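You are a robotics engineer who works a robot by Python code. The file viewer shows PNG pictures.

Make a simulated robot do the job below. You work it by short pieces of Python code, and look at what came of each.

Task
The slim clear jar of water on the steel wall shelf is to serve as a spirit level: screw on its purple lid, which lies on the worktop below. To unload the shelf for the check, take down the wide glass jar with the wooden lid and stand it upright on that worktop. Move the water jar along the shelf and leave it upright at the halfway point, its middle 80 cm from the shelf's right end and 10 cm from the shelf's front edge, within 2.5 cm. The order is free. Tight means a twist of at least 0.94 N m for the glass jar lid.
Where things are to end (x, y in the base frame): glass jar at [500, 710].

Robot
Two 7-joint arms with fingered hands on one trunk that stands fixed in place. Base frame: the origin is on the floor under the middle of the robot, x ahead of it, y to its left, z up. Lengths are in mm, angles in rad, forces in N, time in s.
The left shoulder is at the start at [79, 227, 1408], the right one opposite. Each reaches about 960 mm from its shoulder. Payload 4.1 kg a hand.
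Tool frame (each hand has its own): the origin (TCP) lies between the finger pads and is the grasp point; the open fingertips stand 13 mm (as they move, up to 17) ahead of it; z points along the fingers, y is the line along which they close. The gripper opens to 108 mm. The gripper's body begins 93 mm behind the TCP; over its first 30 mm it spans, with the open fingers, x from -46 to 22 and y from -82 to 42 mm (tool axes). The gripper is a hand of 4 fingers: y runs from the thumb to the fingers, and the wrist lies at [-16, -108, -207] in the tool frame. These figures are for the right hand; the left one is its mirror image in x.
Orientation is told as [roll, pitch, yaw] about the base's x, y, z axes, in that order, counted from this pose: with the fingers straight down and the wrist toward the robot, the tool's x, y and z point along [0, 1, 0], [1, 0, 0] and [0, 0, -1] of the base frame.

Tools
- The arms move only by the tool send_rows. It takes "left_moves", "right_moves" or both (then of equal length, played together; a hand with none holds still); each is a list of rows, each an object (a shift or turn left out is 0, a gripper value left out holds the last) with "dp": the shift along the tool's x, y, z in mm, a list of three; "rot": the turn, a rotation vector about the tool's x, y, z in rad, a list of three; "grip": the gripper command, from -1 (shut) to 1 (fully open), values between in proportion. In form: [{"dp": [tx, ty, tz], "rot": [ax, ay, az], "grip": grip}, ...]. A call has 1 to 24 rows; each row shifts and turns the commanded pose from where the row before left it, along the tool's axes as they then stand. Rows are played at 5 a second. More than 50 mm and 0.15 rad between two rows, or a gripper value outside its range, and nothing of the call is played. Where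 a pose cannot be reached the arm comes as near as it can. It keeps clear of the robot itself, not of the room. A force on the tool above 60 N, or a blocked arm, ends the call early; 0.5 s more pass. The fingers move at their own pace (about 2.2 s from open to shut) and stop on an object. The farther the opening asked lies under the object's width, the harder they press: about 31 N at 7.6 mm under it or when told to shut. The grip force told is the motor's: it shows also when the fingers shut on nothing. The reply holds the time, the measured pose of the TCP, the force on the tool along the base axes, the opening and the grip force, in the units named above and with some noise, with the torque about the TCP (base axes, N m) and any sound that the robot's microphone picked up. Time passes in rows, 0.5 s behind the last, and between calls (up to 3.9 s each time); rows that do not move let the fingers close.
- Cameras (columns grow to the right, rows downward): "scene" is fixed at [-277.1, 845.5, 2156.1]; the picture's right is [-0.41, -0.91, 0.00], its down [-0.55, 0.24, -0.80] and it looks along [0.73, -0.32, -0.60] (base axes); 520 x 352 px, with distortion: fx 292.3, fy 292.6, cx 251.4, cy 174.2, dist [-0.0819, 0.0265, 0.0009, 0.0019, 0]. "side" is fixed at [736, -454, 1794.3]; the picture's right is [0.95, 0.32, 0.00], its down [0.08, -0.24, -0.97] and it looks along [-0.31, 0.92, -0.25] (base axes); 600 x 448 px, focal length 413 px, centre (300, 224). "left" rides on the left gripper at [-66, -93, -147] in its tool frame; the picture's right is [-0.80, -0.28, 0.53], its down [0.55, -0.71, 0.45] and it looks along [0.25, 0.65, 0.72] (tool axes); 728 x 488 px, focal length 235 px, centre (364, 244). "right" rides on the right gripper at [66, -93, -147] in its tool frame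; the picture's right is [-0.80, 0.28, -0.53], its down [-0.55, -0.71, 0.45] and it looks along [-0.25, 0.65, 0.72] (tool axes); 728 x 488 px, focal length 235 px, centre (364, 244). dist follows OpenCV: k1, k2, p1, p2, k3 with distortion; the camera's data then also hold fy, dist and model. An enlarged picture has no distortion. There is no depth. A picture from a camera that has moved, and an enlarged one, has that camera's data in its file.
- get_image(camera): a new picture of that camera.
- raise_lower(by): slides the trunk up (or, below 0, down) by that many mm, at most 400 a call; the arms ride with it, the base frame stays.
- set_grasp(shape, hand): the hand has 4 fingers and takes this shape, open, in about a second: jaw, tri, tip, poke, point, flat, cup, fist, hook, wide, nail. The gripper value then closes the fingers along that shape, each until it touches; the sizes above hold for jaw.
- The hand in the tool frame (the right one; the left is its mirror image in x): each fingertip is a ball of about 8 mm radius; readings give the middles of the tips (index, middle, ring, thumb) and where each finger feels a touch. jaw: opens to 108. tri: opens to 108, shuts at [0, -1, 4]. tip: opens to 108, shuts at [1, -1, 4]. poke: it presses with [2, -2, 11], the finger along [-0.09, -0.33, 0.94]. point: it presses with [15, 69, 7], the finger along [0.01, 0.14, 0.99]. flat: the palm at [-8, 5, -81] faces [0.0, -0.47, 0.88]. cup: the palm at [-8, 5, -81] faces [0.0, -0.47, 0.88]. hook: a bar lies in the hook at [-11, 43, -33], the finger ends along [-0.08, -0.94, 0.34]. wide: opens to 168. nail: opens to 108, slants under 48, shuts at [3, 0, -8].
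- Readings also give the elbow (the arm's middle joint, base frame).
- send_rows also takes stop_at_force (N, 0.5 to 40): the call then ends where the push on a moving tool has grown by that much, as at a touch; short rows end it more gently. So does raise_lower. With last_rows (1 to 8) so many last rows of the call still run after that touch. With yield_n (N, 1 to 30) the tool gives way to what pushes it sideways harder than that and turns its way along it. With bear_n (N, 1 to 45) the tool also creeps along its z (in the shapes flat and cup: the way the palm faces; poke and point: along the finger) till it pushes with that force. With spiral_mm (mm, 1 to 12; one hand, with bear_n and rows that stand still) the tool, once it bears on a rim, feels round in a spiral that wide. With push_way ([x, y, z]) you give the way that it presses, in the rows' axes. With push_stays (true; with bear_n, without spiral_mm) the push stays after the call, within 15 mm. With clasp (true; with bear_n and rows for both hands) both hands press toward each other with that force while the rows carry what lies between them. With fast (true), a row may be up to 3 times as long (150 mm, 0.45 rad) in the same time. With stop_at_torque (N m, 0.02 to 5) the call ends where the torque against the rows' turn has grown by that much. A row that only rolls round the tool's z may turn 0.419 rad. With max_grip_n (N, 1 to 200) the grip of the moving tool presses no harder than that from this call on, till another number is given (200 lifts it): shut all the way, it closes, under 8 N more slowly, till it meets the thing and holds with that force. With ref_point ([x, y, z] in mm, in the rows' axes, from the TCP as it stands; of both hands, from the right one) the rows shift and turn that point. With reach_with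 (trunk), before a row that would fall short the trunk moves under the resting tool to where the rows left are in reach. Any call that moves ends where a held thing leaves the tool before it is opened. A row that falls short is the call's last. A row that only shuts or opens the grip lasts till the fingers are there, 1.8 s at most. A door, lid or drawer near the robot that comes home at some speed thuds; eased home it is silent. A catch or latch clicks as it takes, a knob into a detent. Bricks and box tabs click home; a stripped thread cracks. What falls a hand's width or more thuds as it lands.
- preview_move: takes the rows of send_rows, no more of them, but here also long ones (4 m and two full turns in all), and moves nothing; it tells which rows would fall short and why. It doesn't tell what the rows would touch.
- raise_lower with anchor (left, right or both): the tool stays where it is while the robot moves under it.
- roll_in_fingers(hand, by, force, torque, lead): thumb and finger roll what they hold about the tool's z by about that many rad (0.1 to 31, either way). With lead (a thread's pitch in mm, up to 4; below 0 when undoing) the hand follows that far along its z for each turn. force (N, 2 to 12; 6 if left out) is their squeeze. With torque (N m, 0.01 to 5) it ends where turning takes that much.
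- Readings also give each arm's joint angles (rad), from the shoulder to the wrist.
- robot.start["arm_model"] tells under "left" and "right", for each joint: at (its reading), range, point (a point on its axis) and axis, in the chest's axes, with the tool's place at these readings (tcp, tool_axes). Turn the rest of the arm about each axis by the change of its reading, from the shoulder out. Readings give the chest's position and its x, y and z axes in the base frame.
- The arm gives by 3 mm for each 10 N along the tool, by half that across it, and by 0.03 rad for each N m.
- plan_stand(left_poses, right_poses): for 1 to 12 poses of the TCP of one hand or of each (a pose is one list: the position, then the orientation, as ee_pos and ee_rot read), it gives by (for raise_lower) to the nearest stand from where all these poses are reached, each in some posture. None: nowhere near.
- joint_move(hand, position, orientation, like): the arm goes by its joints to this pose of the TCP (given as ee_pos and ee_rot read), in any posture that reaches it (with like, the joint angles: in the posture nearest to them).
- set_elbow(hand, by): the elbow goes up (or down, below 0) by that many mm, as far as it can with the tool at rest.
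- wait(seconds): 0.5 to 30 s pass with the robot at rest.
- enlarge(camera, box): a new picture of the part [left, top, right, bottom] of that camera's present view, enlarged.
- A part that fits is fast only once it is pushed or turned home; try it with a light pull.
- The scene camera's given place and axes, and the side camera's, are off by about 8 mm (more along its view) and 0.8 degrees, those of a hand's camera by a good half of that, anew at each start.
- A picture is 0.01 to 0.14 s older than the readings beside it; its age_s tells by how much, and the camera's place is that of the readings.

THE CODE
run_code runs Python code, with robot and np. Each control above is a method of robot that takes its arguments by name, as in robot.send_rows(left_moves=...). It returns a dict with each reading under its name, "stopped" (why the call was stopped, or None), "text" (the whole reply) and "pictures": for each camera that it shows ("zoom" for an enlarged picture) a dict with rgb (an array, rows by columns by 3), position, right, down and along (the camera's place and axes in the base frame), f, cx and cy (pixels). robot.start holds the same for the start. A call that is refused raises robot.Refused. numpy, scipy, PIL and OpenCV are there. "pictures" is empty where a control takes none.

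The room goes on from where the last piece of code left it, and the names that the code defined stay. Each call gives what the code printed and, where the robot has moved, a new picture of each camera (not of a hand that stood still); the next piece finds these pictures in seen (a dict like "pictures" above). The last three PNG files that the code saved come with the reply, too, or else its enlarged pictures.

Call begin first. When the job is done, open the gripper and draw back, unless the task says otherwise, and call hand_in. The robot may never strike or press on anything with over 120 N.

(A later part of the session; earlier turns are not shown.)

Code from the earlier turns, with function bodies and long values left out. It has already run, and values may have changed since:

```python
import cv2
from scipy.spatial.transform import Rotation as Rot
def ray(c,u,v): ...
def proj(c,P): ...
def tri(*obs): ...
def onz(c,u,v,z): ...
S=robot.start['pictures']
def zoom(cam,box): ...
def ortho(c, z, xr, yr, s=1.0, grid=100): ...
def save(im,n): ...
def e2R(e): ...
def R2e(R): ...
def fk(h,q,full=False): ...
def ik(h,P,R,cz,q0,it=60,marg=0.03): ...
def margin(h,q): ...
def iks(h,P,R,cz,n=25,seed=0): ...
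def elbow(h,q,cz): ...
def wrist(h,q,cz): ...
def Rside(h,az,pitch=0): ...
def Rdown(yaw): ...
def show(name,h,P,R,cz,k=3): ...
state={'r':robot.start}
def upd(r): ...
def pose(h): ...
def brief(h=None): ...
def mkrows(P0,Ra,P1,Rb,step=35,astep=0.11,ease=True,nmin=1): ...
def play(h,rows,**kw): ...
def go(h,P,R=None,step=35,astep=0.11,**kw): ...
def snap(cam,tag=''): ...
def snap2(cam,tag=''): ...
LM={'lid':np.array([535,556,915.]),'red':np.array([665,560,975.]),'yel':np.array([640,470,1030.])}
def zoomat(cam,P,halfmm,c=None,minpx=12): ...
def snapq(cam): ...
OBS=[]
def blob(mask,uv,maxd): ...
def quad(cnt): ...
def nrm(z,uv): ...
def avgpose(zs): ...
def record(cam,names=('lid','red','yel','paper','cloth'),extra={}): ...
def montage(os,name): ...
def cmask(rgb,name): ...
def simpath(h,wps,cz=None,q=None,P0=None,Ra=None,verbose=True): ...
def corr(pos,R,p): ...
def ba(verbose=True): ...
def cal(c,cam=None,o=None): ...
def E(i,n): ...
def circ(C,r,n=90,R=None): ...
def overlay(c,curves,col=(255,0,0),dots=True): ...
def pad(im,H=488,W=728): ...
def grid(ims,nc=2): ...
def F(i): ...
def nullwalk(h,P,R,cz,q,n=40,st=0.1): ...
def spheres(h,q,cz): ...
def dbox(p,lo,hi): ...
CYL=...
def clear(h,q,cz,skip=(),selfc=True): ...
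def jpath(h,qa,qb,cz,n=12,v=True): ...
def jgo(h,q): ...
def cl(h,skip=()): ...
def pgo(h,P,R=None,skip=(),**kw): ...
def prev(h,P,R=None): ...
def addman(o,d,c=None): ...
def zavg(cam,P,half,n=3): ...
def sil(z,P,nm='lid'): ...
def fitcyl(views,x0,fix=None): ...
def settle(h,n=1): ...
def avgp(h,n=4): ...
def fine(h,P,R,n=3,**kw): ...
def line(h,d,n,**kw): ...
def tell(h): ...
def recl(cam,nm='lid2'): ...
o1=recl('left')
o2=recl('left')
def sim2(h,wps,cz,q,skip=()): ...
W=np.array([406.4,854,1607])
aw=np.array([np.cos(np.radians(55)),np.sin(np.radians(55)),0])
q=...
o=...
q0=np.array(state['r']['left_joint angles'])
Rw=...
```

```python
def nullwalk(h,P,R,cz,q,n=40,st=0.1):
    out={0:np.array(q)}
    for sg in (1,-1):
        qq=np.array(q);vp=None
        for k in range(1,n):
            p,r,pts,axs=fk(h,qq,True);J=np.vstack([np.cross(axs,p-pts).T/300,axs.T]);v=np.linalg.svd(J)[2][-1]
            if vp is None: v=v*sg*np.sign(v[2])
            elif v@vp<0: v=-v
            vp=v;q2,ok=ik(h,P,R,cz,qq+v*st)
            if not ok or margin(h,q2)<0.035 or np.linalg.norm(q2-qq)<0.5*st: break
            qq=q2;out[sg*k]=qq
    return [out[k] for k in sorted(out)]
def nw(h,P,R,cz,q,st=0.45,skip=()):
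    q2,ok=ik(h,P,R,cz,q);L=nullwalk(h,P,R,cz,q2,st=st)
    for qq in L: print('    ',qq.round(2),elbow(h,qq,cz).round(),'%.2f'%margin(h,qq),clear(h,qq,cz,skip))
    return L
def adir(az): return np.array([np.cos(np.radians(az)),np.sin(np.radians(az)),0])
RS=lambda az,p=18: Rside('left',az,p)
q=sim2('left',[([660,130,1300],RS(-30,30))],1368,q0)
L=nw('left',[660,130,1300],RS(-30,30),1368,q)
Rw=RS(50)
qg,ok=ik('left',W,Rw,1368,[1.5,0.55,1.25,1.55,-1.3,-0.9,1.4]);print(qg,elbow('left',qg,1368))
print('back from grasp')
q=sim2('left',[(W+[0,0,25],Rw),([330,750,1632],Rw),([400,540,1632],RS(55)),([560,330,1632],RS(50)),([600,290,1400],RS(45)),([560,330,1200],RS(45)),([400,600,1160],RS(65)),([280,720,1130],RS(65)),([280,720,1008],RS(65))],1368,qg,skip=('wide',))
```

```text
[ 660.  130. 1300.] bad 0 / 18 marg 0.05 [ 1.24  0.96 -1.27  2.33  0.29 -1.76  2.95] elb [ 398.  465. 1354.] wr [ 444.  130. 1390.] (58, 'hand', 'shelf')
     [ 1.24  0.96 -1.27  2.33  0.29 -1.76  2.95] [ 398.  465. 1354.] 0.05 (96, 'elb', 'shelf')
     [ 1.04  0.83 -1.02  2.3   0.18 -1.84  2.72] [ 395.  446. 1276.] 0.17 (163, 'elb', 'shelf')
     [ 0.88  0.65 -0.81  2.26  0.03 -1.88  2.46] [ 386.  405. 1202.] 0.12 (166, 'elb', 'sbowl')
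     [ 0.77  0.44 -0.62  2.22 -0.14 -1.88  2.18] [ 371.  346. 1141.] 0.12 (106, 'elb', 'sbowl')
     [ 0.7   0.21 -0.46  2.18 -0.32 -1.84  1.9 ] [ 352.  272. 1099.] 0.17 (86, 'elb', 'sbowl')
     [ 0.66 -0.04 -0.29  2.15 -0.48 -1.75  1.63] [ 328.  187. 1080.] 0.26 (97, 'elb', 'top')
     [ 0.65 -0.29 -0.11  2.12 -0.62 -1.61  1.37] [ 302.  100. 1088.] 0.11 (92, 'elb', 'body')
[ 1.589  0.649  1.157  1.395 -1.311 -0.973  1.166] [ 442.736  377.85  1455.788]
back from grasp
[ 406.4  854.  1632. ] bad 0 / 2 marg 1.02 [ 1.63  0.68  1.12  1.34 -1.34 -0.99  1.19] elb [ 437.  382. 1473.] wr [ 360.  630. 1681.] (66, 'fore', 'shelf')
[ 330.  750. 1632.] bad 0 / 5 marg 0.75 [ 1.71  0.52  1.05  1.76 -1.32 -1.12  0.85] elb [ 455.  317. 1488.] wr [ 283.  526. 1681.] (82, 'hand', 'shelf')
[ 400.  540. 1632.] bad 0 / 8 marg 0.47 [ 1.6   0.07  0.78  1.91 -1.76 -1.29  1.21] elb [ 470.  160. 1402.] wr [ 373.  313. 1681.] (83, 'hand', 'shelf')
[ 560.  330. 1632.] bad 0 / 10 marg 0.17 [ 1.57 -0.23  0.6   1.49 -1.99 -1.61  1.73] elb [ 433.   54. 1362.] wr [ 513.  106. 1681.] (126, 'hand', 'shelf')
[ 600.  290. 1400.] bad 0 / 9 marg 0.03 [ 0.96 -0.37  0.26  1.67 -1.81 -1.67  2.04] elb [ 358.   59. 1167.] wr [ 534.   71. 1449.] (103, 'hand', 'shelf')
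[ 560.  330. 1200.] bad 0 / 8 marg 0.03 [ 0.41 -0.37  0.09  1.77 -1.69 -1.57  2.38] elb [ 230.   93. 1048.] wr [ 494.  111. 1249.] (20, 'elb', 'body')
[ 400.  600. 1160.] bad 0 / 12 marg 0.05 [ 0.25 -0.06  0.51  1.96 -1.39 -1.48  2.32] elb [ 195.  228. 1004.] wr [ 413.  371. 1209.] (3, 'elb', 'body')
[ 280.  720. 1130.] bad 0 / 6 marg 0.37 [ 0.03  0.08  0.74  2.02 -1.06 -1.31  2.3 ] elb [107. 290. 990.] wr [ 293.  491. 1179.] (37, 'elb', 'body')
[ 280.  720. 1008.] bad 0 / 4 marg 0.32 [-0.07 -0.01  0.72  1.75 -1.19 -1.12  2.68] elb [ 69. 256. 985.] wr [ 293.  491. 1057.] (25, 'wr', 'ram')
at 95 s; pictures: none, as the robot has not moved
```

```python
for PP,az in (([80,810],80),([150,740],90),([230,660],105)):
    print('---',PP,az)
    q=sim2('left',[([330,750,1632],Rw),([*PP,1632],RS(az)),([*PP,1400],RS(az)),([*PP,1250],RS(az))],1368,qg,skip=('wide',))
    q=sim2('left',[([270,720,1130],RS(75)),([280,720,1008],RS(75))],1268,q,skip=('wide',))
print('approach')
best=[]
for P,az in (([330,560,1640],50),([420,480,1660],40),([450,450,1700],30),([520,380,1650],20)):
    q2,ok=ik('left',P,RS(az),1368,[1.7,0.4,1.1,1.9,-1.3,-1.1,0.9])
    for qq in nullwalk('left',P,RS(az),1368,q2,st=0.4): best.append((jpath('left',q0,qq,1368,v=False),P,az,qq.round(2),elbow('left',qq,1368).round()))
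best.sort(key=lambda x:-x[0][0])
for b in best[:8]: print(b)
```

```text
--- [80, 810] 80
[ 330.  750. 1632.] bad 0 / 5 marg 0.75 [ 1.71  0.52  1.05  1.76 -1.31 -1.12  0.85] elb [ 455.  317. 1488.] wr [ 283.  526. 1681.] (62, 'hand', 'shelf')
[  80.  810. 1632.] bad 0 / 10 marg 0.73 [ 1.65  0.9   1.07  1.71 -1.46 -0.98  0.96] elb [ 390.  450. 1499.] wr [ 151.  592. 1681.] (73, 'elb', 'shelf')
[  80.  810. 1400.] bad 0 / 9 marg 0.43 [ 1.31  0.69  1.55  2.08 -1.01 -0.79  0.76] elb [ 424.  426. 1354.] wr [ 151.  592. 1449.] (66, 'elb', 'shelf')
[  80.  810. 1250.] bad 0 / 6 marg 0.39 [ 1.1   0.51  1.86  2.12 -0.72 -0.65  0.79] elb [ 414.  393. 1246.] wr [ 151.  592. 1299.] (109, 'hand', 'shelf')
[ 270.  720. 1130.] bad 0 / 8 marg 0.36 [ 1.6   0.19  2.12  2.09 -0.96 -0.04  0.89] elb [ 477.  221. 1282.] wr [ 322.  497. 1179.] (99, 'hand', 'jug')
[ 280.  720. 1008.] bad 0 / 4 marg 0.27 [ 1.41  0.16  2.3   1.93 -0.79  0.09  0.96] elb [ 468.  228. 1201.] wr [ 332.  497. 1057.] (22, 'wr', 'ram')
--- [150, 740] 90
[ 330.  750. 1632.] bad 0 / 5 marg 0.75 [ 1.71  0.52  1.05  1.76 -1.31 -1.12  0.85] elb [ 455.  317. 1488.] wr [ 283.  526. 1681.] (62, 'hand', 'shelf')
[ 150.  740. 1632.] bad 0 / 8 marg 0.73 [ 1.49  0.71  1.    1.76 -1.77 -1.1   1.31] elb [ 434.  405. 1432.] wr [ 258.  538. 1681.] (78, 'elb', 'shelf')
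[ 150.  740. 1400.] bad 0 / 9 marg 0.41 [ 1.08  0.39  1.36  2.1  -1.51 -0.95  1.45] elb [ 428.  350. 1234.] wr [ 258.  538. 1449.] (60, 'hand', 'shelf')
[ 150.  740. 1250.] bad 0 / 6 marg 0.39 [ 0.85  0.13  1.57  2.1  -1.44 -0.84  1.8 ] elb [ 375.  281. 1124.] wr [ 258.  538. 1299.] (99, 'elb', 'sbowl')
[ 270.  720. 1130.] bad 0 / 4 marg 0.35 [ 0.88 -0.05  1.48  2.07 -1.42 -0.78  1.81] elb [ 376.  209. 1023.] wr [ 322.  497. 1179.] (25, 'elb', 'sbowl')
[ 280.  720. 1008.] bad 0 / 4 marg 0.22 [ 0.7  -0.18  1.56  1.88 -1.57 -0.68  2.29] elb [315. 177. 972.] wr [ 332.  497. 1057.] (10, 'elb', 'top')
--- [230, 660] 105
[ 330.  750. 1632.] bad 0 / 5 marg 0.75 [ 1.71  0.52  1.05  1.76 -1.31 -1.12  0.85] elb [ 455.  317. 1488.] wr [ 283.  526. 1681.] (62, 'hand', 'shelf')
[ 230.  660. 1632.] bad 0 / 11 marg 0.63 [ 1.38  0.58  0.87  1.65 -2.12 -1.38  1.68] elb [ 452.  371. 1378.] wr [ 387.  493. 1681.] (84, 'hand', 'shelf')
[ 230.  660. 1400.] bad 0 / 9 marg 0.55 [ 0.91  0.26  1.07  1.96 -1.93 -1.4   1.91] elb [ 402.  315. 1169.] wr [ 387.  493. 1449.] (50, 'hand', 'shelf')
[ 230.  660. 1250.] bad 0 / 6 marg 0.44 [ 0.66  0.03  1.15  1.94 -1.82 -1.44  2.24] elb [ 327.  254. 1076.] wr [ 387.  493. 1299.] (62, 'wr', 'shelf')
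[ 270.  720. 1130.] bad 0 / 6 marg 0.41 [ 0.57  0.02  1.15  2.07 -1.32 -1.12  1.91] elb [297. 254. 954.] wr [ 322.  497. 1179.] (-30, 'elb', 'top')
[ 280.  720. 1008.] bad 0 / 4 marg 0.28 [ 0.41 -0.13  1.19  1.88 -1.42 -0.99  2.32] elb [237. 209. 921.] wr [ 332.  497. 1057.] (-23, 'elb', 'top')
approach
((55, 'hand', 'shelf'), [330, 560, 1640], 50, array([ 1.76,  0.13,  0.83,  2.06, -1.64, -1.23,  0.86]), array([ 463.,  164., 1469.]))
((55, 'hand', 'shelf'), [330, 560, 1640], 50, array([ 1.92, -0.  ,  1.03,  2.07, -1.76, -0.99,  0.89]), array([ 438.,  104., 1507.]))
((55, 'hand', 'shelf'), [330, 560, 1640], 50, array([ 2.09, -0.09,  1.25,  2.08, -1.9 , -0.77,  0.97]), array([ 402.,   60., 1547.]))
((55, 'hand', 'shelf'), [330, 560, 1640], 50, array([ 2.25, -0.14,  1.46,  2.1 , -2.06, -0.59,  1.1 ]), array([ 364.,   31., 1582.]))
((55, 'hand', 'shelf'), [330, 560, 1640], 50, array([ 2.39, -0.16,  1.65,  2.12, -2.27, -0.44,  1.28]), array([ 330.,   15., 1612.]))
((55, 'hand', 'shelf'), [330, 560, 1640], 50, array([ 2.5 , -0.16,  1.8 ,  2.16, -2.5 , -0.33,  1.51]), array([ 303.,    7., 1632.]))
((55, 'hand', 'shelf'), [330, 560, 1640], 50, array([ 2.58, -0.16,  1.91,  2.21, -2.76, -0.25,  1.76]), array([ 282.,    3., 1647.]))
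((55, 'hand', 'shelf'), [420, 480, 1660], 40, array([ 1.77, -0.07,  0.79,  1.95, -1.71, -1.31,  1.02]), array([ 446.,   91., 1450.]))
at 95 s; pictures: none, as the robot has not moved
```

```python
q2,ok=ik('left',[300,600,1640],RS(55,20),1368,[1.85,0.2,1.1,2.05,-1.6,-1.0,0.8]);qb=q2;print(qb,ok)
print(jpath('left',q0,qb,1368,n=12));print(jpath('left',q0,qb,1268,n=12,v=False))
```

```text
[ 1.877  0.148  1.007  2.019 -1.734 -1.032  0.87 ] True
0.00 [ 559.  330. 1356.] elb [ 206.  581. 1507.] wr [ 450.  345. 1562.] (55, 'hand', 'shelf')
0.08 [ 606.  267. 1479.] elb [ 248.  563. 1511.] wr [ 428.  294. 1628.] (63, 'hand', 'shelf')
0.17 [ 603.  206. 1615.] elb [ 287.  540. 1515.] wr [ 386.  259. 1684.] (82, 'elb', 'shelf')
0.25 [ 555.  167. 1746.] elb [ 322.  513. 1519.] wr [ 334.  241. 1725.] (76, 'elb', 'shelf')
0.33 [ 474.  163. 1858.] elb [ 353.  483. 1523.] wr [ 282.  240. 1751.] (76, 'elb', 'shelf')
0.42 [ 381.  198. 1938.] elb [ 380.  449. 1526.] wr [ 236.  254. 1763.] (81, 'elb', 'shelf')
0.50 [ 296.  268. 1978.] elb [ 403.  413. 1529.] wr [ 203.  277. 1763.] (91, 'elb', 'shelf')
0.58 [ 235.  359. 1977.] elb [ 422.  375. 1530.] wr [ 184.  303. 1756.] (105, 'elb', 'shelf')
0.67 [ 206.  451. 1941.] elb [ 437.  335. 1530.] wr [ 180.  327. 1744.] (123, 'elb', 'shelf')
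0.75 [ 208.  529. 1877.] elb [ 447.  293. 1529.] wr [ 188.  348. 1731.] (146, 'elb', 'shelf')
0.83 [ 232.  582. 1798.] elb [ 453.  250. 1525.] wr [ 207.  363. 1718.] (172, 'elb', 'shelf')
0.92 [ 266.  604. 1716.] elb [ 455.  206. 1520.] wr [ 236.  372. 1707.] (202, 'elb', 'shelf')
1.00 [ 300.  600. 1640.] elb [ 452.  162. 1513.] wr [ 274.  374. 1696.] (147, 'hand', 'shelf')
(55, 'hand', 'shelf')
(74, 'hand', 'shelf')
at 95 s; pictures: none, as the robot has not moved
```

```python
pgo('left',[560,280,1170],Rdown(0))
upd(robot.raise_lower(by=200));brief('left');print(cl('left'),cl('right'))
qa=np.array(state['r']['left_joint angles']);print(jpath('left',qa,qb,1368,v=False))
for t in (0.17,0.33,0.5,0.67,0.83,1.0):
    ok=jgo('left',qa+(qb-qa)*t);print('    ',cl('left'))
    if not ok: break
```

```text
go left at [ 560.8  279.1 1171.7] err [-0.8  0.9 -1.7] ang 0.008 F [-0.2, -0.1, -0.5]
   q [1.609, 1.532, -1.141, 2.318, 1.431, -1.379, 1.21] elb [243.9, 561.8, 1313.0] clear (151, 'elb', 'shelf')
left pos [560.6, 278.6, 1370.3] rot [0.005, 0.002, 0.002] F [-0.7, -0.2, -1.0] T [0.04, 0.0, -0.03] w 94.1 gf 0.2 q [1.635, 1.538, -1.168, 2.316, 1.438, -1.37, 1.208] elb [245.1, 560.3, 1511.1]
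  t 99.3 chest [4.2, 1.5, 1365.0] stopped None
(82, 'hand', 'shelf') (336, 'hand', 'head')
(81, 'elb', 'shelf')
jgo [584.9, 157.2, 1631.9] [ 1.768  1.356 -0.92   2.274  0.915 -1.25   1.194] dq 0.12 elb [293.8, 518.8, 1542.1] t 100.6 None
     (94, 'elb', 'shelf')
jgo [457.1, 130.0, 1859.7] [ 1.749  1.126 -0.497  2.225  0.403 -1.244  1.147] dq 0.05 elb [352.3, 468.8, 1543.4] t 102.5 None
     (89, 'elb', 'shelf')
jgo [288.6, 251.4, 1980.7] [ 1.772  0.873 -0.103  2.168 -0.133 -1.213  1.063] dq 0.03 elb [401.7, 397.7, 1543.7] t 103.8 None
     (104, 'elb', 'shelf')
jgo [211.6, 445.5, 1939.3] [ 1.82   0.588  0.297  2.117 -0.686 -1.138  0.949] dq 0.03 elb [437.8, 306.8, 1541.3] t 105.6 None
     (143, 'elb', 'shelf')
jgo [237.1, 573.3, 1802.2] [ 1.941  0.281  0.731  2.075 -1.223 -0.942  0.836] dq 0.15 elb [436.7, 195.9, 1553.9] t 106.9 None
     (222, 'elb', 'shelf')
Traceback (most recent call last):
  File "code37", line 6, in <module>
    ok=jgo('left',qa+(qb-qa)*t);print('    ',cl('left'))
  File "code21", line 5, in jgo
    r=upd(robot.joint_move(hand=h,position=P.tolist(),orientation=R2e(A@R).tolist(),like=[float(x) for x in q]))
          ~~~~~~~~~~~~~~~~^^^^^^^^^^^^^^^^^^^^^^^^^^^^^^^^^^^^^^^^^^^^^^^^^^^^^^^^^^^^^^^^^^^^^^^^^^^^^^^^^^^^^
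Refused: it found no way there; nothing moved
at 107 s; pictures: scene, right, left, side
```

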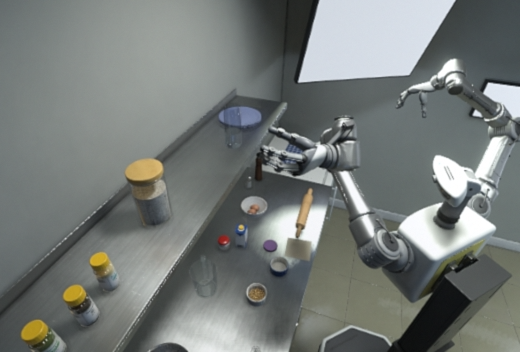

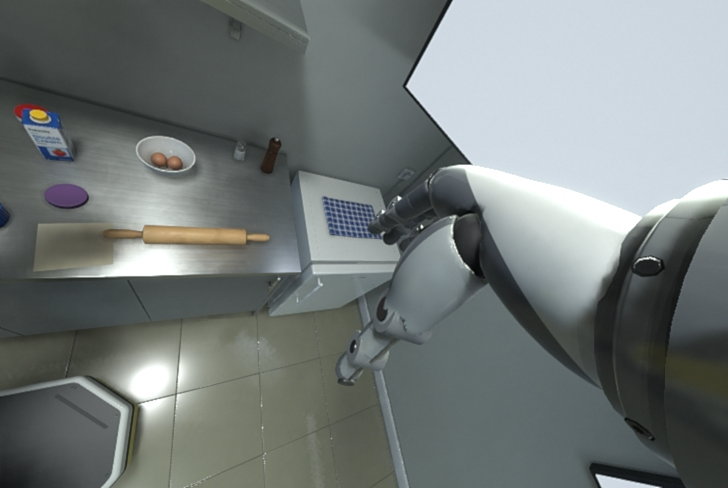

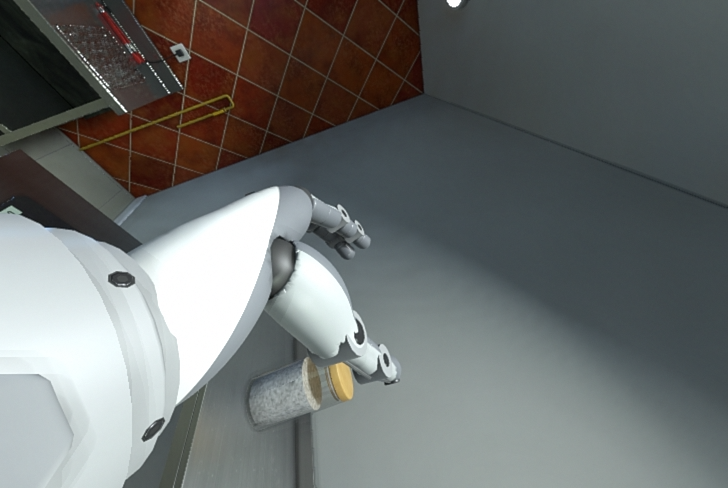

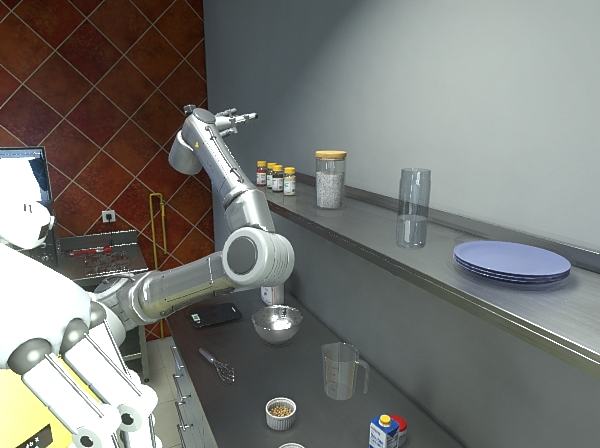

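```python
Rw=RS(50,20)
q=sim2('left',[([285,690,1680],Rw)],1365,np.array(state['r']['left_joint angles']))
pgo('left',[285,690,1680],Rw)
r=upd(robot.set_grasp(shape='wide',hand='left'));tell('left')
for g in (0.6,0.3,0.15,1.0):
    r=upd(robot.send_rows(left_moves=[{'grip':g},{},{}],max_grip_n=200));print(g,r['left_gripper_width'],r['left_fingertips'])
o=record('left',names=(),extra={'wide':([406,854,1600],130),'wj':([691,491,1600],130)})
```

```text
[ 285.  690. 1680.] bad 0 / 8 marg 0.46 [ 1.92  0.46  0.98  1.8  -1.5  -1.15  0.73] elb [ 437.  269. 1558.] wr [ 239.  467. 1736.] (140, 'hand', 'wide')
go left at [ 286.5  688.7 1680.5] err [-1.5  1.3 -0.5] ang 0.007 F [-0.1, 0.4, -0.5]
   q [1.937, 0.45, 0.979, 1.805, -1.517, -1.143, 0.73] elb [437.1, 268.1, 1563.9] clear (144, 'hand', 'wide')
left pos [286.0, 688.3, 1680.4] rot [-1.216, 0.003, 2.441] F [-0.2, 0.2, 0.4] T [-0.03, 0.02, 0.0] w 165.8 gf 0.1 
   tips [[-9.0, 89.5, -17.2], [10.2, 88.5, -16.5], [29.4, 84.5, -17.8], [10.3, -90.4, -15.2]] touch None [] None
0.6 133.5 [[-8.9, 75.1, -4.0], [9.7, 75.4, -4.4], [28.0, 75.1, -8.7], [9.0, -73.5, -5.4]]
0.3 109.0 [[-8.8, 62.3, 2.8], [10.0, 61.6, 4.8], [26.8, 63.2, 0.4], [7.6, -61.9, 2.0]]
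0.15 96.5 [[-9.2, 55.7, 4.3], [10.0, 55.6, 4.3], [27.1, 56.0, -0.9], [6.7, -57.1, 2.7]]
1.0 167.5 [[-9.1, 90.7, -20.3], [9.6, 92.2, -18.2], [26.7, 92.4, -23.4], [9.6, -90.1, -15.8]]
obs 20 left []
at 120 s; pictures: scene, left, side, 250_zoom.png
```

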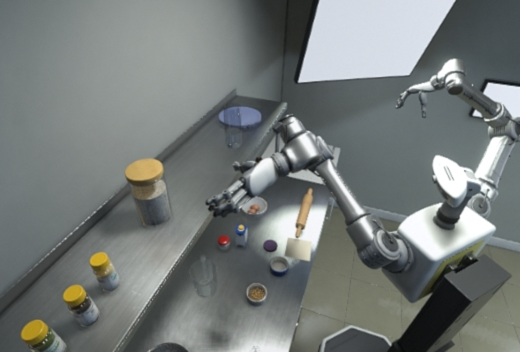

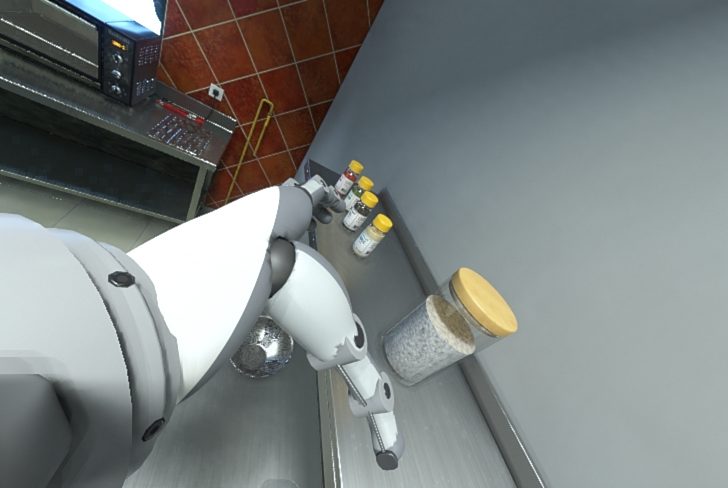

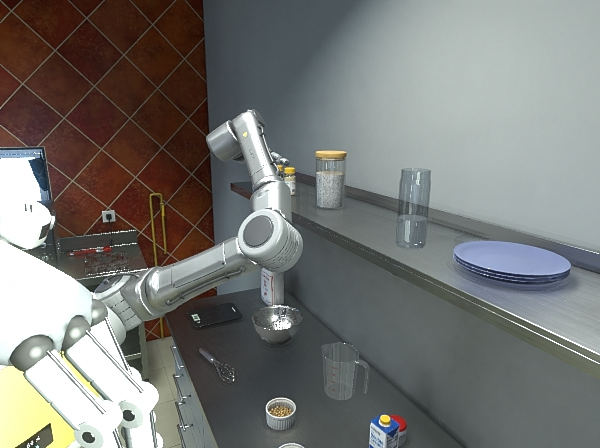

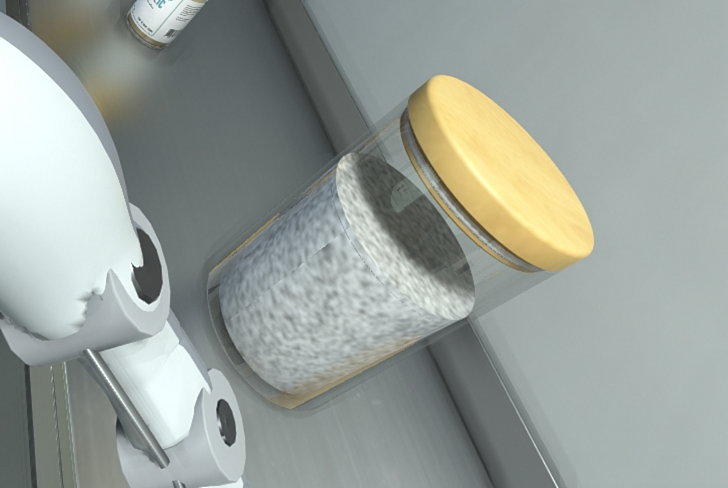

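```python
z=E(20,'wide');w=LM['wood']
cur=[circ(w+[0,0,8],49.5,60),circ(w-[0,0,8],49.5,60),circ([w[0],w[1],1509],49,60)]
im1=overlay(z,cur)
addman(OBS[20],{'wood':(501,173),'rice':(405,237)},OBS[20]['ex']['wide'])
ba()
Wc=np.r_[(LM['wood'][:2]+LM['rice'][:2])/2,1612];aw=adir(50);G=Wc+aw*5;print(G)
pgo('left',G-aw*120+[0,0,8],Rw,skip=('wide',))
z=zavg('left',Wc,130,2);w=LM['wood']
cur=[circ(w+[0,0,8],49.5,60),circ(w-[0,0,8],49.5,60),circ([w[0],w[1],1509],49,60)]
save(grid([im1,overlay(z,cur)]),'a.png')
```

```text
left [-2.9 -5.2 -4.7  3.8 -8.3  3.5] sd [0.7 0.9 1.3 1.4 0.9 1.5]
right [-1.7  5.8  0.3 -0.9  0.8  2.9] sd [1.8 2.1 1.5 2.1 1.8 1.7]
side [ 1.5 -2.7  0.1  3.9  3.9 -6.5] sd [4.3 3.8 2.4 2.9 3.5 1.7]
scene [ 2.   7.2  7.5 -7.4  2.  -4.2] sd [3.5 2.1 2.6 1.5 2.3 2.4]
cloth [1348.1 -285.1  853.7] [4.7 3.1 4.4]
corner [ 991.9   69.7 1508.5] [2.5 1.5 1.9]
lid [539.  562.9 917.6] [0.6 0.8 1.6]
lid2 [581.6 339.2 938.3] [ 7.1  5.1 22. ]
mouth [ 692.   490.9 1685.8] [1.4 1.3 1.5]
p0 [607.2 229.2 910.6] [0.8 0.8 1.8]
p1 [529.4 126.2 911.9] [0.8 0.8 1.9]
p2 [426.8 203.6 912.6] [0.7 0.8 2. ]
p3 [504.3 306.3 910.6] [0.6 0.8 1.8]
red [686.  568.4 962.1] [1.7 1.1 3.3]
rice [ 407.   853.1 1620.5] [0.9 1.6 1.4]
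wat [ 692.6  491.4 1578.7] [1.2 1.2 1.6]
wood [ 407.2  853.9 1681.4] [1.  1.7 1.4]
yel [ 664.7  477.6 1040.4] [0.7 0.9 1.4]
rms 0.49970579579682806 []
nuis [0.239 0.206 0.182 0.31  0.577 0.419]
[ 410.315  857.323 1612.   ]
go left at [ 333.2  765.5 1618.4] err [-0.  -0.1  1.6] ang 0.001 F [0.0, 0.1, 1.3]
   q [1.782, 0.511, 1.14, 1.733, -1.367, -1.028, 0.817] elb [451.5, 308.0, 1509.7] clear (72, 'hand', 'shelf')
at 122 s; pictures: scene, left, side, a.png
```

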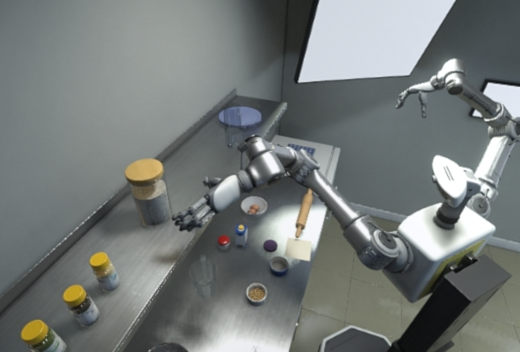

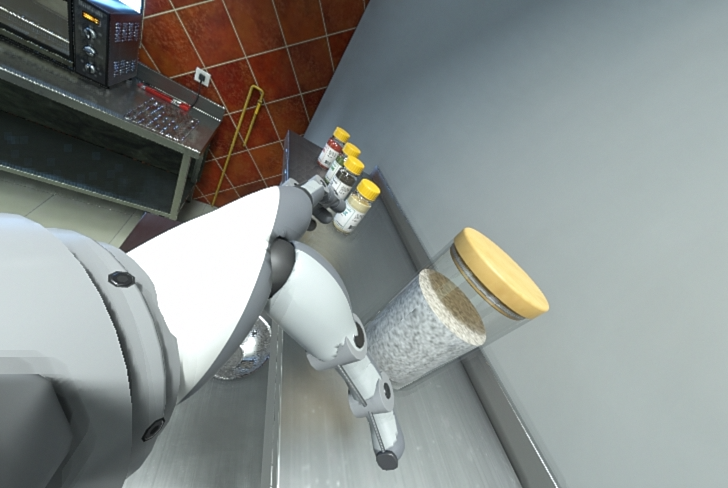

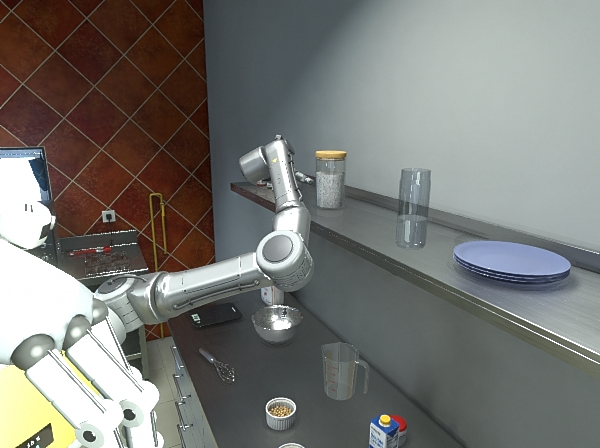

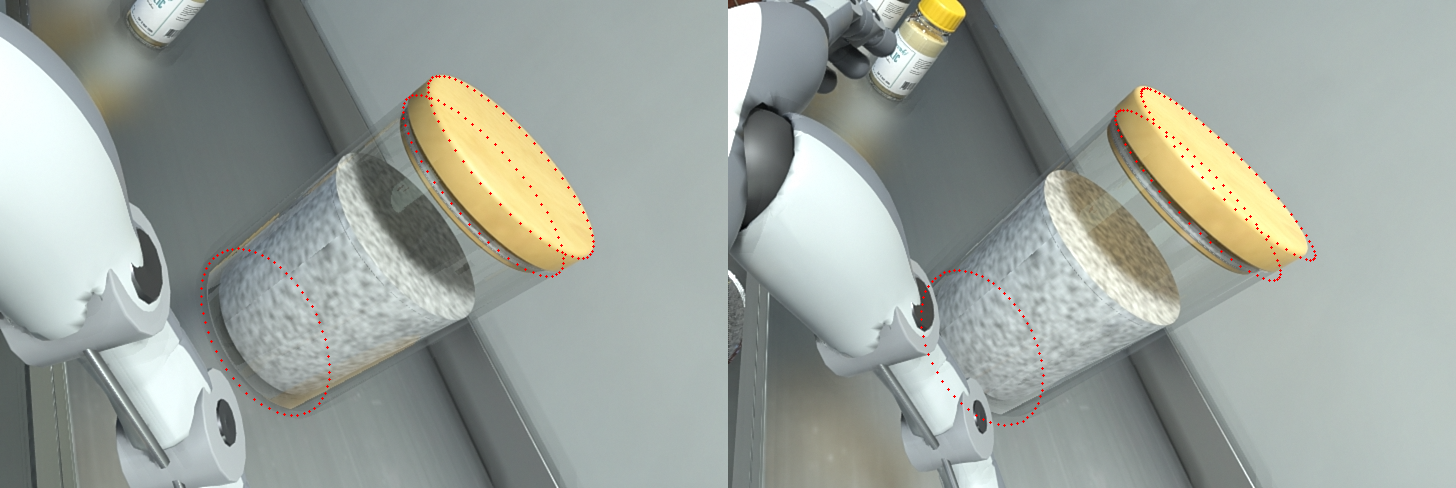

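```python
G=G+np.array([-0.77,0.64,0])*1.0
pgo('left',G,Rw,skip=('wide',),step=10,stop_at_force=4);tell('left')
z=zavg('scene',Wc,170,1);z2=zavg('left',Wc,130,1);save(grid([z['rgb'],z2['rgb']]),'a.png')
```

```text
go left at [ 410.9  859.2 1614. ] err [-1.4 -1.2 -2. ] ang 0.001 F [0.1, 0.7, -0.1]
   q [1.688, 0.653, 1.216, 1.339, -1.424, -0.922, 1.159] elb [435.8, 371.2, 1487.0] clear (68, 'hand', 'shelf')
left pos [410.9, 859.2, 1614.0] rot [-1.222, 0.0, 2.443] F [0.1, 0.7, -0.1] T [-0.01, 0.02, 0.0] w 167.6 gf 0.2 
   tips [[-9.1, 90.7, -20.3], [9.6, 92.2, -18.2], [26.7, 92.4, -23.4], [9.6, -90.1, -15.8]] touch None ["left joints allow a turn about the tool's z of: [5.061, -1.92]"] None
at 128 s; pictures: scene, left, side, a.png
```

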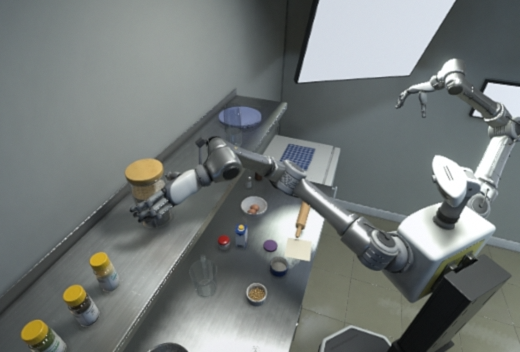

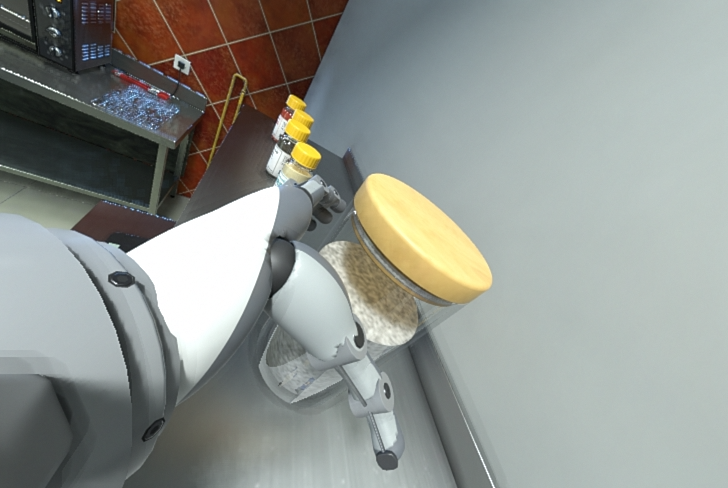

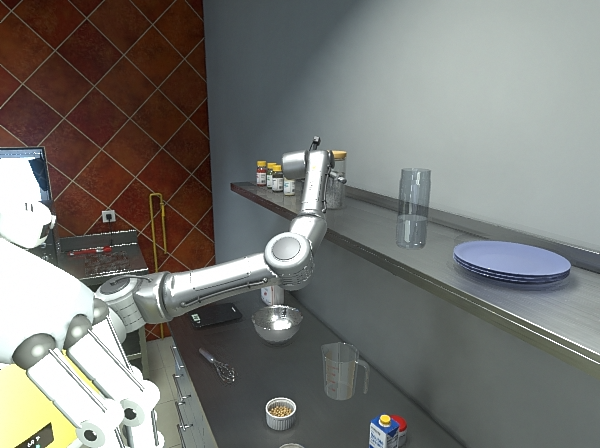

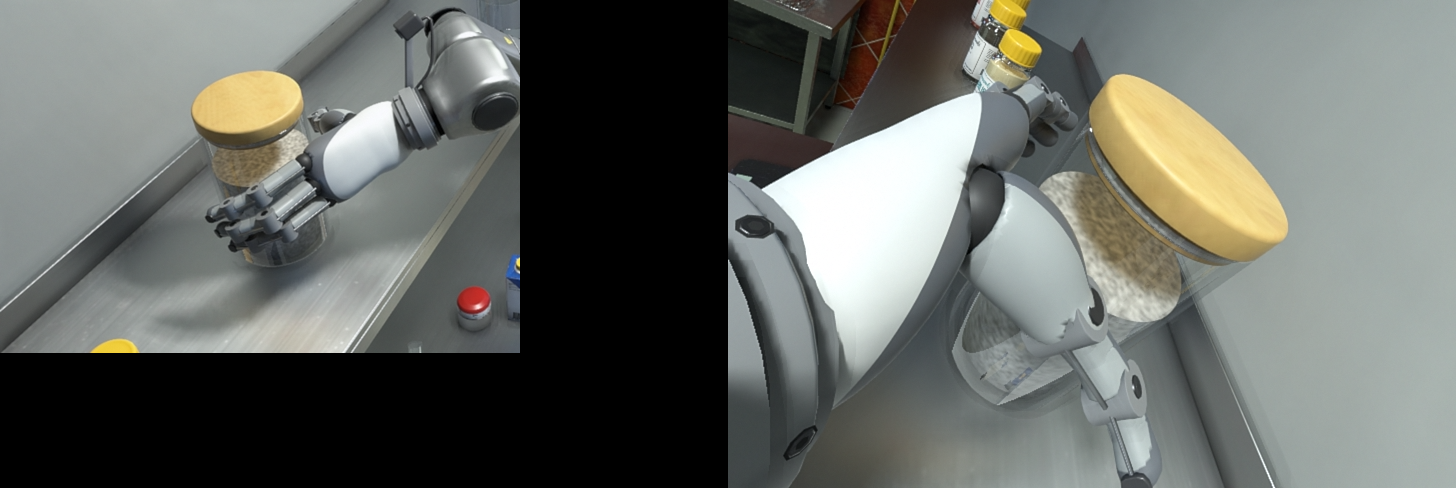

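```python
for g in (0.5,0.3,0.2):
    upd(robot.send_rows(left_moves=[{'grip':g},{}]));tell('left')
upd(robot.send_rows(left_moves=[{'grip':-1},{},{},{}]));tell('left')
line('left',[0,0,12],6);upd(robot.wait(seconds=1));tell('left')
z=zavg('scene',Wc,170,1);z2=zavg('left',Wc,130,1);save(grid([z['rgb'],z2['rgb']]),'a.png')
```

```text
left pos [411.7, 858.7, 1613.8] rot [-1.222, 0.0, 2.443] F [-0.6, -1.1, 0.5] T [0.01, 0.03, 0.01] w 126.3 gf 0.1 
   tips [[-9.8, 71.2, -2.0], [9.5, 69.6, -1.3], [26.8, 71.3, -5.3], [8.6, -70.3, -3.3]] touch None ["left joints allow a turn about the tool's z of: [5.061, -1.92]"] None
left pos [409.3, 859.2, 1612.7] rot [-1.222, 0.002, 2.443] F [-4.4, 1.2, 1.4] T [-0.01, -0.02, 0.02] w 103.8 gf 0.0 
   tips [[-9.3, 62.2, 3.0], [9.8, 63.6, 4.4], [26.3, 62.7, -0.2], [8.0, -61.5, 1.1]] touch [[-10.3, 43.5, -24.5], None, None, None] ["left joints allow a turn about the tool's z of: [5.061, -1.92]"] None
left pos [410.6, 857.4, 1613.8] rot [-1.222, 0.003, 2.443] F [-2.9, -0.7, -0.7] T [-0.03, -0.1, 0.0] w 102.5 gf 6.9 
   tips [[-10.0, 60.4, 3.5], [9.6, 57.5, 4.3], [26.7, 56.7, -0.1], [6.7, -59.8, 1.8]] touch [[-9.5, 44.4, -23.8], None, None, [5.6, -52.1, -4.9]] ["left joints allow a turn about the tool's z of: [5.061, -1.92]"] None
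left pos [410.8, 856.2, 1612.5] rot [-1.223, 0.008, 2.439] F [0.8, -2.4, 0.6] T [-0.16, -0.21, -0.02] w 98.4 gf 31.2 
   tips [[-8.8, 55.7, 5.3], [8.9, 54.2, 5.1], [26.0, 55.0, -0.3], [7.3, -55.7, 2.3]] touch [[-9.9, 46.3, -24.5], [9.7, 49.0, 5.2], None, [6.5, -50.6, -4.8]] ["left joints allow a turn about the tool's z of: [5.061, -1.92]"] None
left pos [411.0, 858.4, 1625.3] rot [-1.223, 0.002, 2.441] F [-0.5, 0.0, -10.5] T [0.03, -0.03, 0.01] w 96.4 gf 30.9 
   tips [[-8.8, 55.7, 5.3], [8.9, 54.2, 5.1], [27.7, 53.1, 0.2], [6.6, -56.1, 1.8]] touch [[-10.0, 45.2, -24.3], [8.7, 49.7, 6.7], [27.1, 48.4, 0.1], [5.8, -49.7, -3.8]] [] None
at 138 s; pictures: scene, left, side, a.png
```

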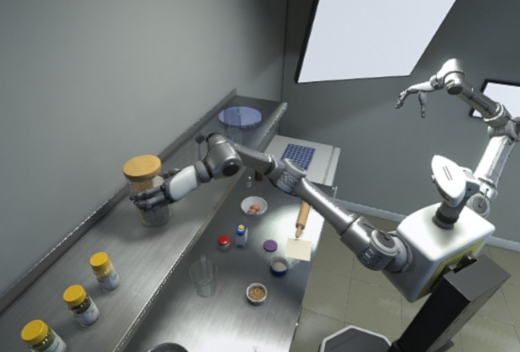

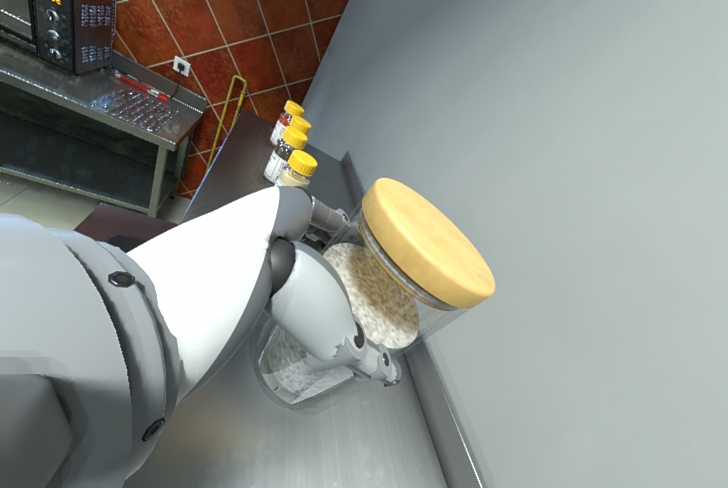

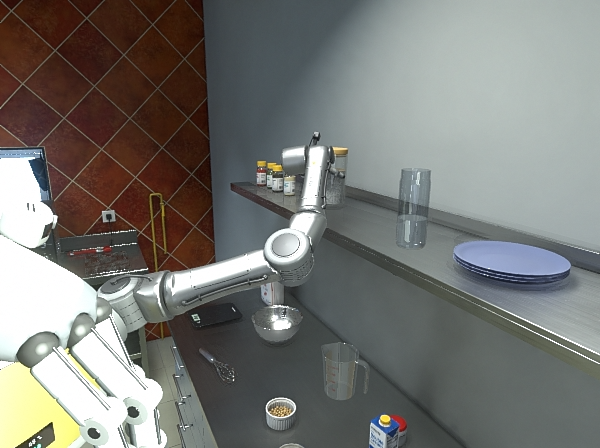

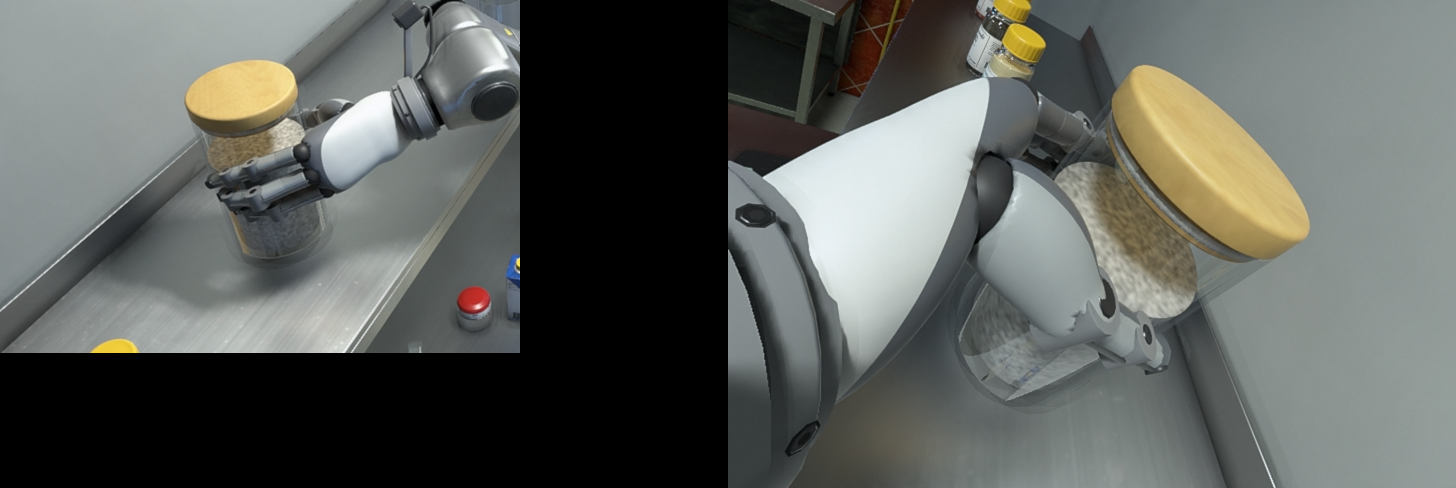

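```python
del CYL['wide']
ref=snapq('left')['rgb'].copy()
def woodpx():
    im=snapq('left')['rgb'];hsv=cv2.cvtColor(np.ascontiguousarray(im),cv2.COLOR_RGB2HSV).astype(int)
    m=((hsv[...,0]>12)&(hsv[...,0]<28)&(hsv[...,1]>85)&(hsv[...,2]>60));m[:,:350]=0;m[:,520:]=0;m[330:]=0;m[:160]=0
    c=blob(cv2.morphologyEx(m.astype(np.uint8),cv2.MORPH_OPEN,np.ones((5,5))),np.array([428,243]),80);return None if c is None else cv2.boundingRect(c)
print(woodpx())
pgo('left',[405,851,1645],Rw,step=8)
pgo('left',[320,745,1645],Rw,step=15);tell('left');print(woodpx())
pgo('left',[200,740,1645],RS(68,20),step=15,astep=0.05)
pgo('left',[80,805,1645],RS(80,20),step=15,astep=0.05);tell('left');print(woodpx())
```

```text
(363, 179, 131, 129)
go left at [ 405.6  850.1 1645. ] err [-0.6  0.9  0. ] ang 0.003 F [0.0, 0.1, -10.6]
   q [1.74, 0.668, 1.166, 1.311, -1.454, -0.963, 1.161] elb [432.2, 367.7, 1507.2] clear (99, 'hand', 'shelf')
go left at [ 320.4  746.3 1646.7] err [-0.4 -1.3 -1.7] ang 0.009 F [0.6, 0.6, -10.9]
   q [1.831, 0.503, 1.079, 1.74, -1.422, -1.066, 0.799] elb [446.0, 297.8, 1528.8] clear (101, 'hand', 'shelf')
left pos [320.4, 746.3, 1646.7] rot [-1.218, -0.007, 2.448] F [0.6, 0.6, -10.9] T [0.02, -0.01, 0.03] w 97.1 gf 30.8 
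   tips [[-9.9, 56.2, 5.5], [8.9, 55.3, 5.5], [26.1, 53.5, 0.0], [7.1, -55.4, 1.4]] touch [[-11.0, 45.8, -24.0], [9.7, 49.5, 6.0], [25.2, 48.4, 1.4], [6.0, -49.6, -3.9]] ["left joints allow a turn about the tool's z of: [3.84, -2.443]"] None
(360, 186, 127, 122)
go left at [ 200.5  739.3 1643.5] err [-0.5  0.7  1.5] ang 0.009 F [0.5, -0.4, -10.6]
   q [1.796, 0.604, 1.014, 1.815, -1.574, -1.031, 0.878] elb [436.4, 336.7, 1523.2] clear (121, 'elb', 'shelf')
go left at [  77.7  804.4 1646.1] err [ 2.3  0.6 -1.1] ang 0.005 F [0.1, -0.5, -10.7]
   q [1.785, 0.878, 1.056, 1.684, -1.574, -0.923, 0.942] elb [386.7, 431.4, 1535.5] clear (92, 'elb', 'shelf')
left pos [77.7, 804.4, 1646.1] rot [-1.226, 0.0, 2.969] F [0.1, -0.5, -10.7] T [-0.02, -0.01, 0.0] w 97.0 gf 31.5 
   tips [[-9.9, 56.2, 5.5], [8.4, 55.5, 4.5], [26.4, 54.3, 0.7], [7.1, -55.4, 1.4]] touch [[-10.9, 46.6, -23.6], [8.1, 49.9, 6.0], [25.6, 49.0, 1.4], [6.0, -49.5, -3.7]] ["left joints allow a turn about the tool's z of: [2.269, -2.269]"] None
(361, 177, 137, 144)
at 148 s; pictures: scene, left, side
```

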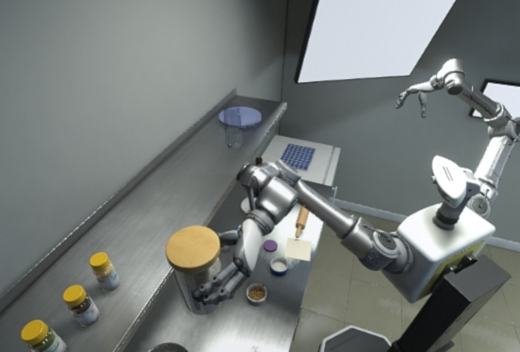

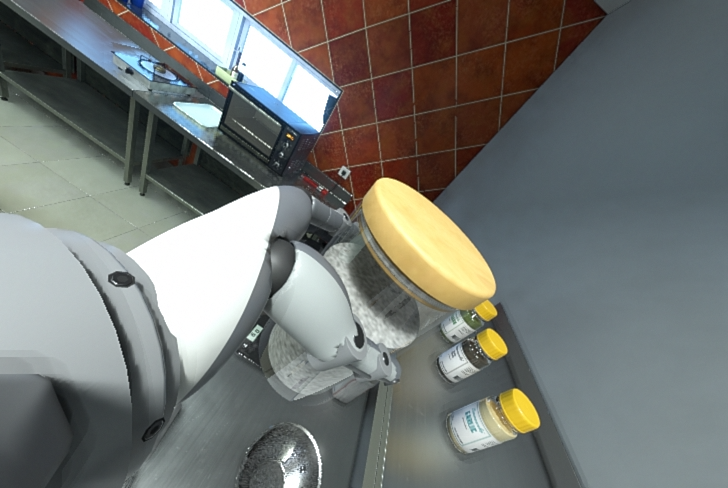

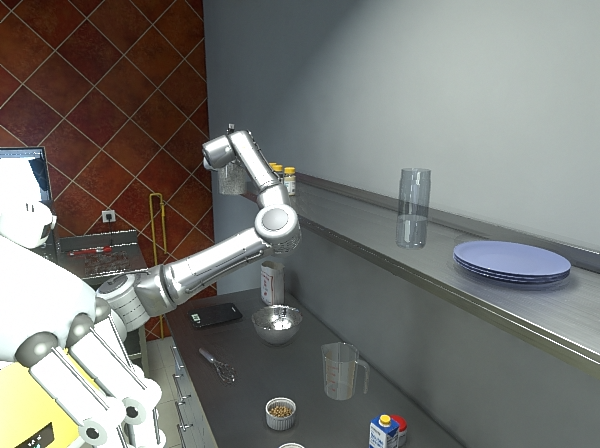

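```python
pgo('left',[80,805,1450],RS(80,20),step=22)
pgo('left',[80,805,1280],RS(80,20),step=22)
upd(robot.raise_lower(by=-100));print(cl('left'),cl('right'));tell('left')
q=sim2('left',[([270,725,1140],RS(68,20)),([270,725,1012],RS(68,20))],state['r']['chest position'][2],np.array(state['r']['left_joint angles']))
pgo('left',[270,725,1140],RS(68,20),step=18,astep=0.05);tell('left')
```

```text
go left at [  77.6  804.  1448.9] err [2.4 1.  1.1] ang 0.005 F [0.4, 0.4, -10.6]
   q [1.517, 0.742, 1.449, 2.044, -1.159, -0.764, 0.682] elb [423.3, 422.4, 1431.5] clear (73, 'elb', 'shelf')
go left at [  83.6  806.7 1279.5] err [-3.6 -1.7  0.5] ang 0.008 F [0.3, -0.1, -10.5]
   q [1.244, 0.59, 1.82, 2.145, -0.754, -0.663, 0.644] elb [427.9, 403.1, 1304.9] clear (143, 'elb', 'shelf')
(169, 'elb', 'sbowl') (336, 'hand', 'head')
left pos [82.3, 806.7, 1180.1] rot [-1.227, 0.007, 2.968] F [-0.2, -0.4, -10.8] T [0.04, 0.01, 0.0] w 97.8 gf 31.5 
   tips [[-9.9, 56.2, 5.5], [9.4, 54.7, 6.2], [26.4, 54.3, 0.7], [7.1, -55.4, 1.4]] touch [[-11.0, 45.7, -22.9], [7.7, 50.1, 6.2], [25.7, 49.3, 2.3], [5.6, -50.6, -2.5]] [] None
[ 270.  725. 1140.] bad 0 / 8 marg 0.31 [ 1.47  0.14  1.93  2.18 -0.82 -0.36  0.74] elb [ 473.  219. 1231.] wr [ 295.  499. 1196.] (107, 'hand', 'jug')
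[ 270.  725. 1012.] bad 0 / 5 marg 0.35 [ 1.26  0.06  2.11  2.05 -0.62 -0.22  0.84] elb [ 449.  211. 1141.] wr [ 295.  499. 1068.] (35, 'wr', 'ram')
go left at [ 269.9  724.9 1138.8] err [0.1 0.1 1.2] ang 0.008 F [-1.1, 1.1, -10.6]
   q [1.477, 0.148, 1.93, 2.192, -0.813, -0.36, 0.721] elb [472.9, 220.0, 1232.2] clear (111, 'hand', 'jug')
left pos [269.9, 724.9, 1138.8] rot [-1.218, -0.006, 2.761] F [-1.1, 1.1, -10.6] T [0.04, 0.02, -0.01] w 97.8 gf 31.0 
   tips [[-9.9, 56.2, 5.5], [9.4, 54.7, 6.2], [26.4, 54.3, 0.7], [7.1, -55.4, 1.4]] touch [[-10.5, 46.9, -23.0], [8.7, 50.6, 5.7], [25.5, 50.0, 2.2], [5.5, -50.0, -2.8]] ["left joints allow a turn about the tool's z of: [5.934, -4.538]"] None
at 160 s; pictures: scene, right, left, side
```

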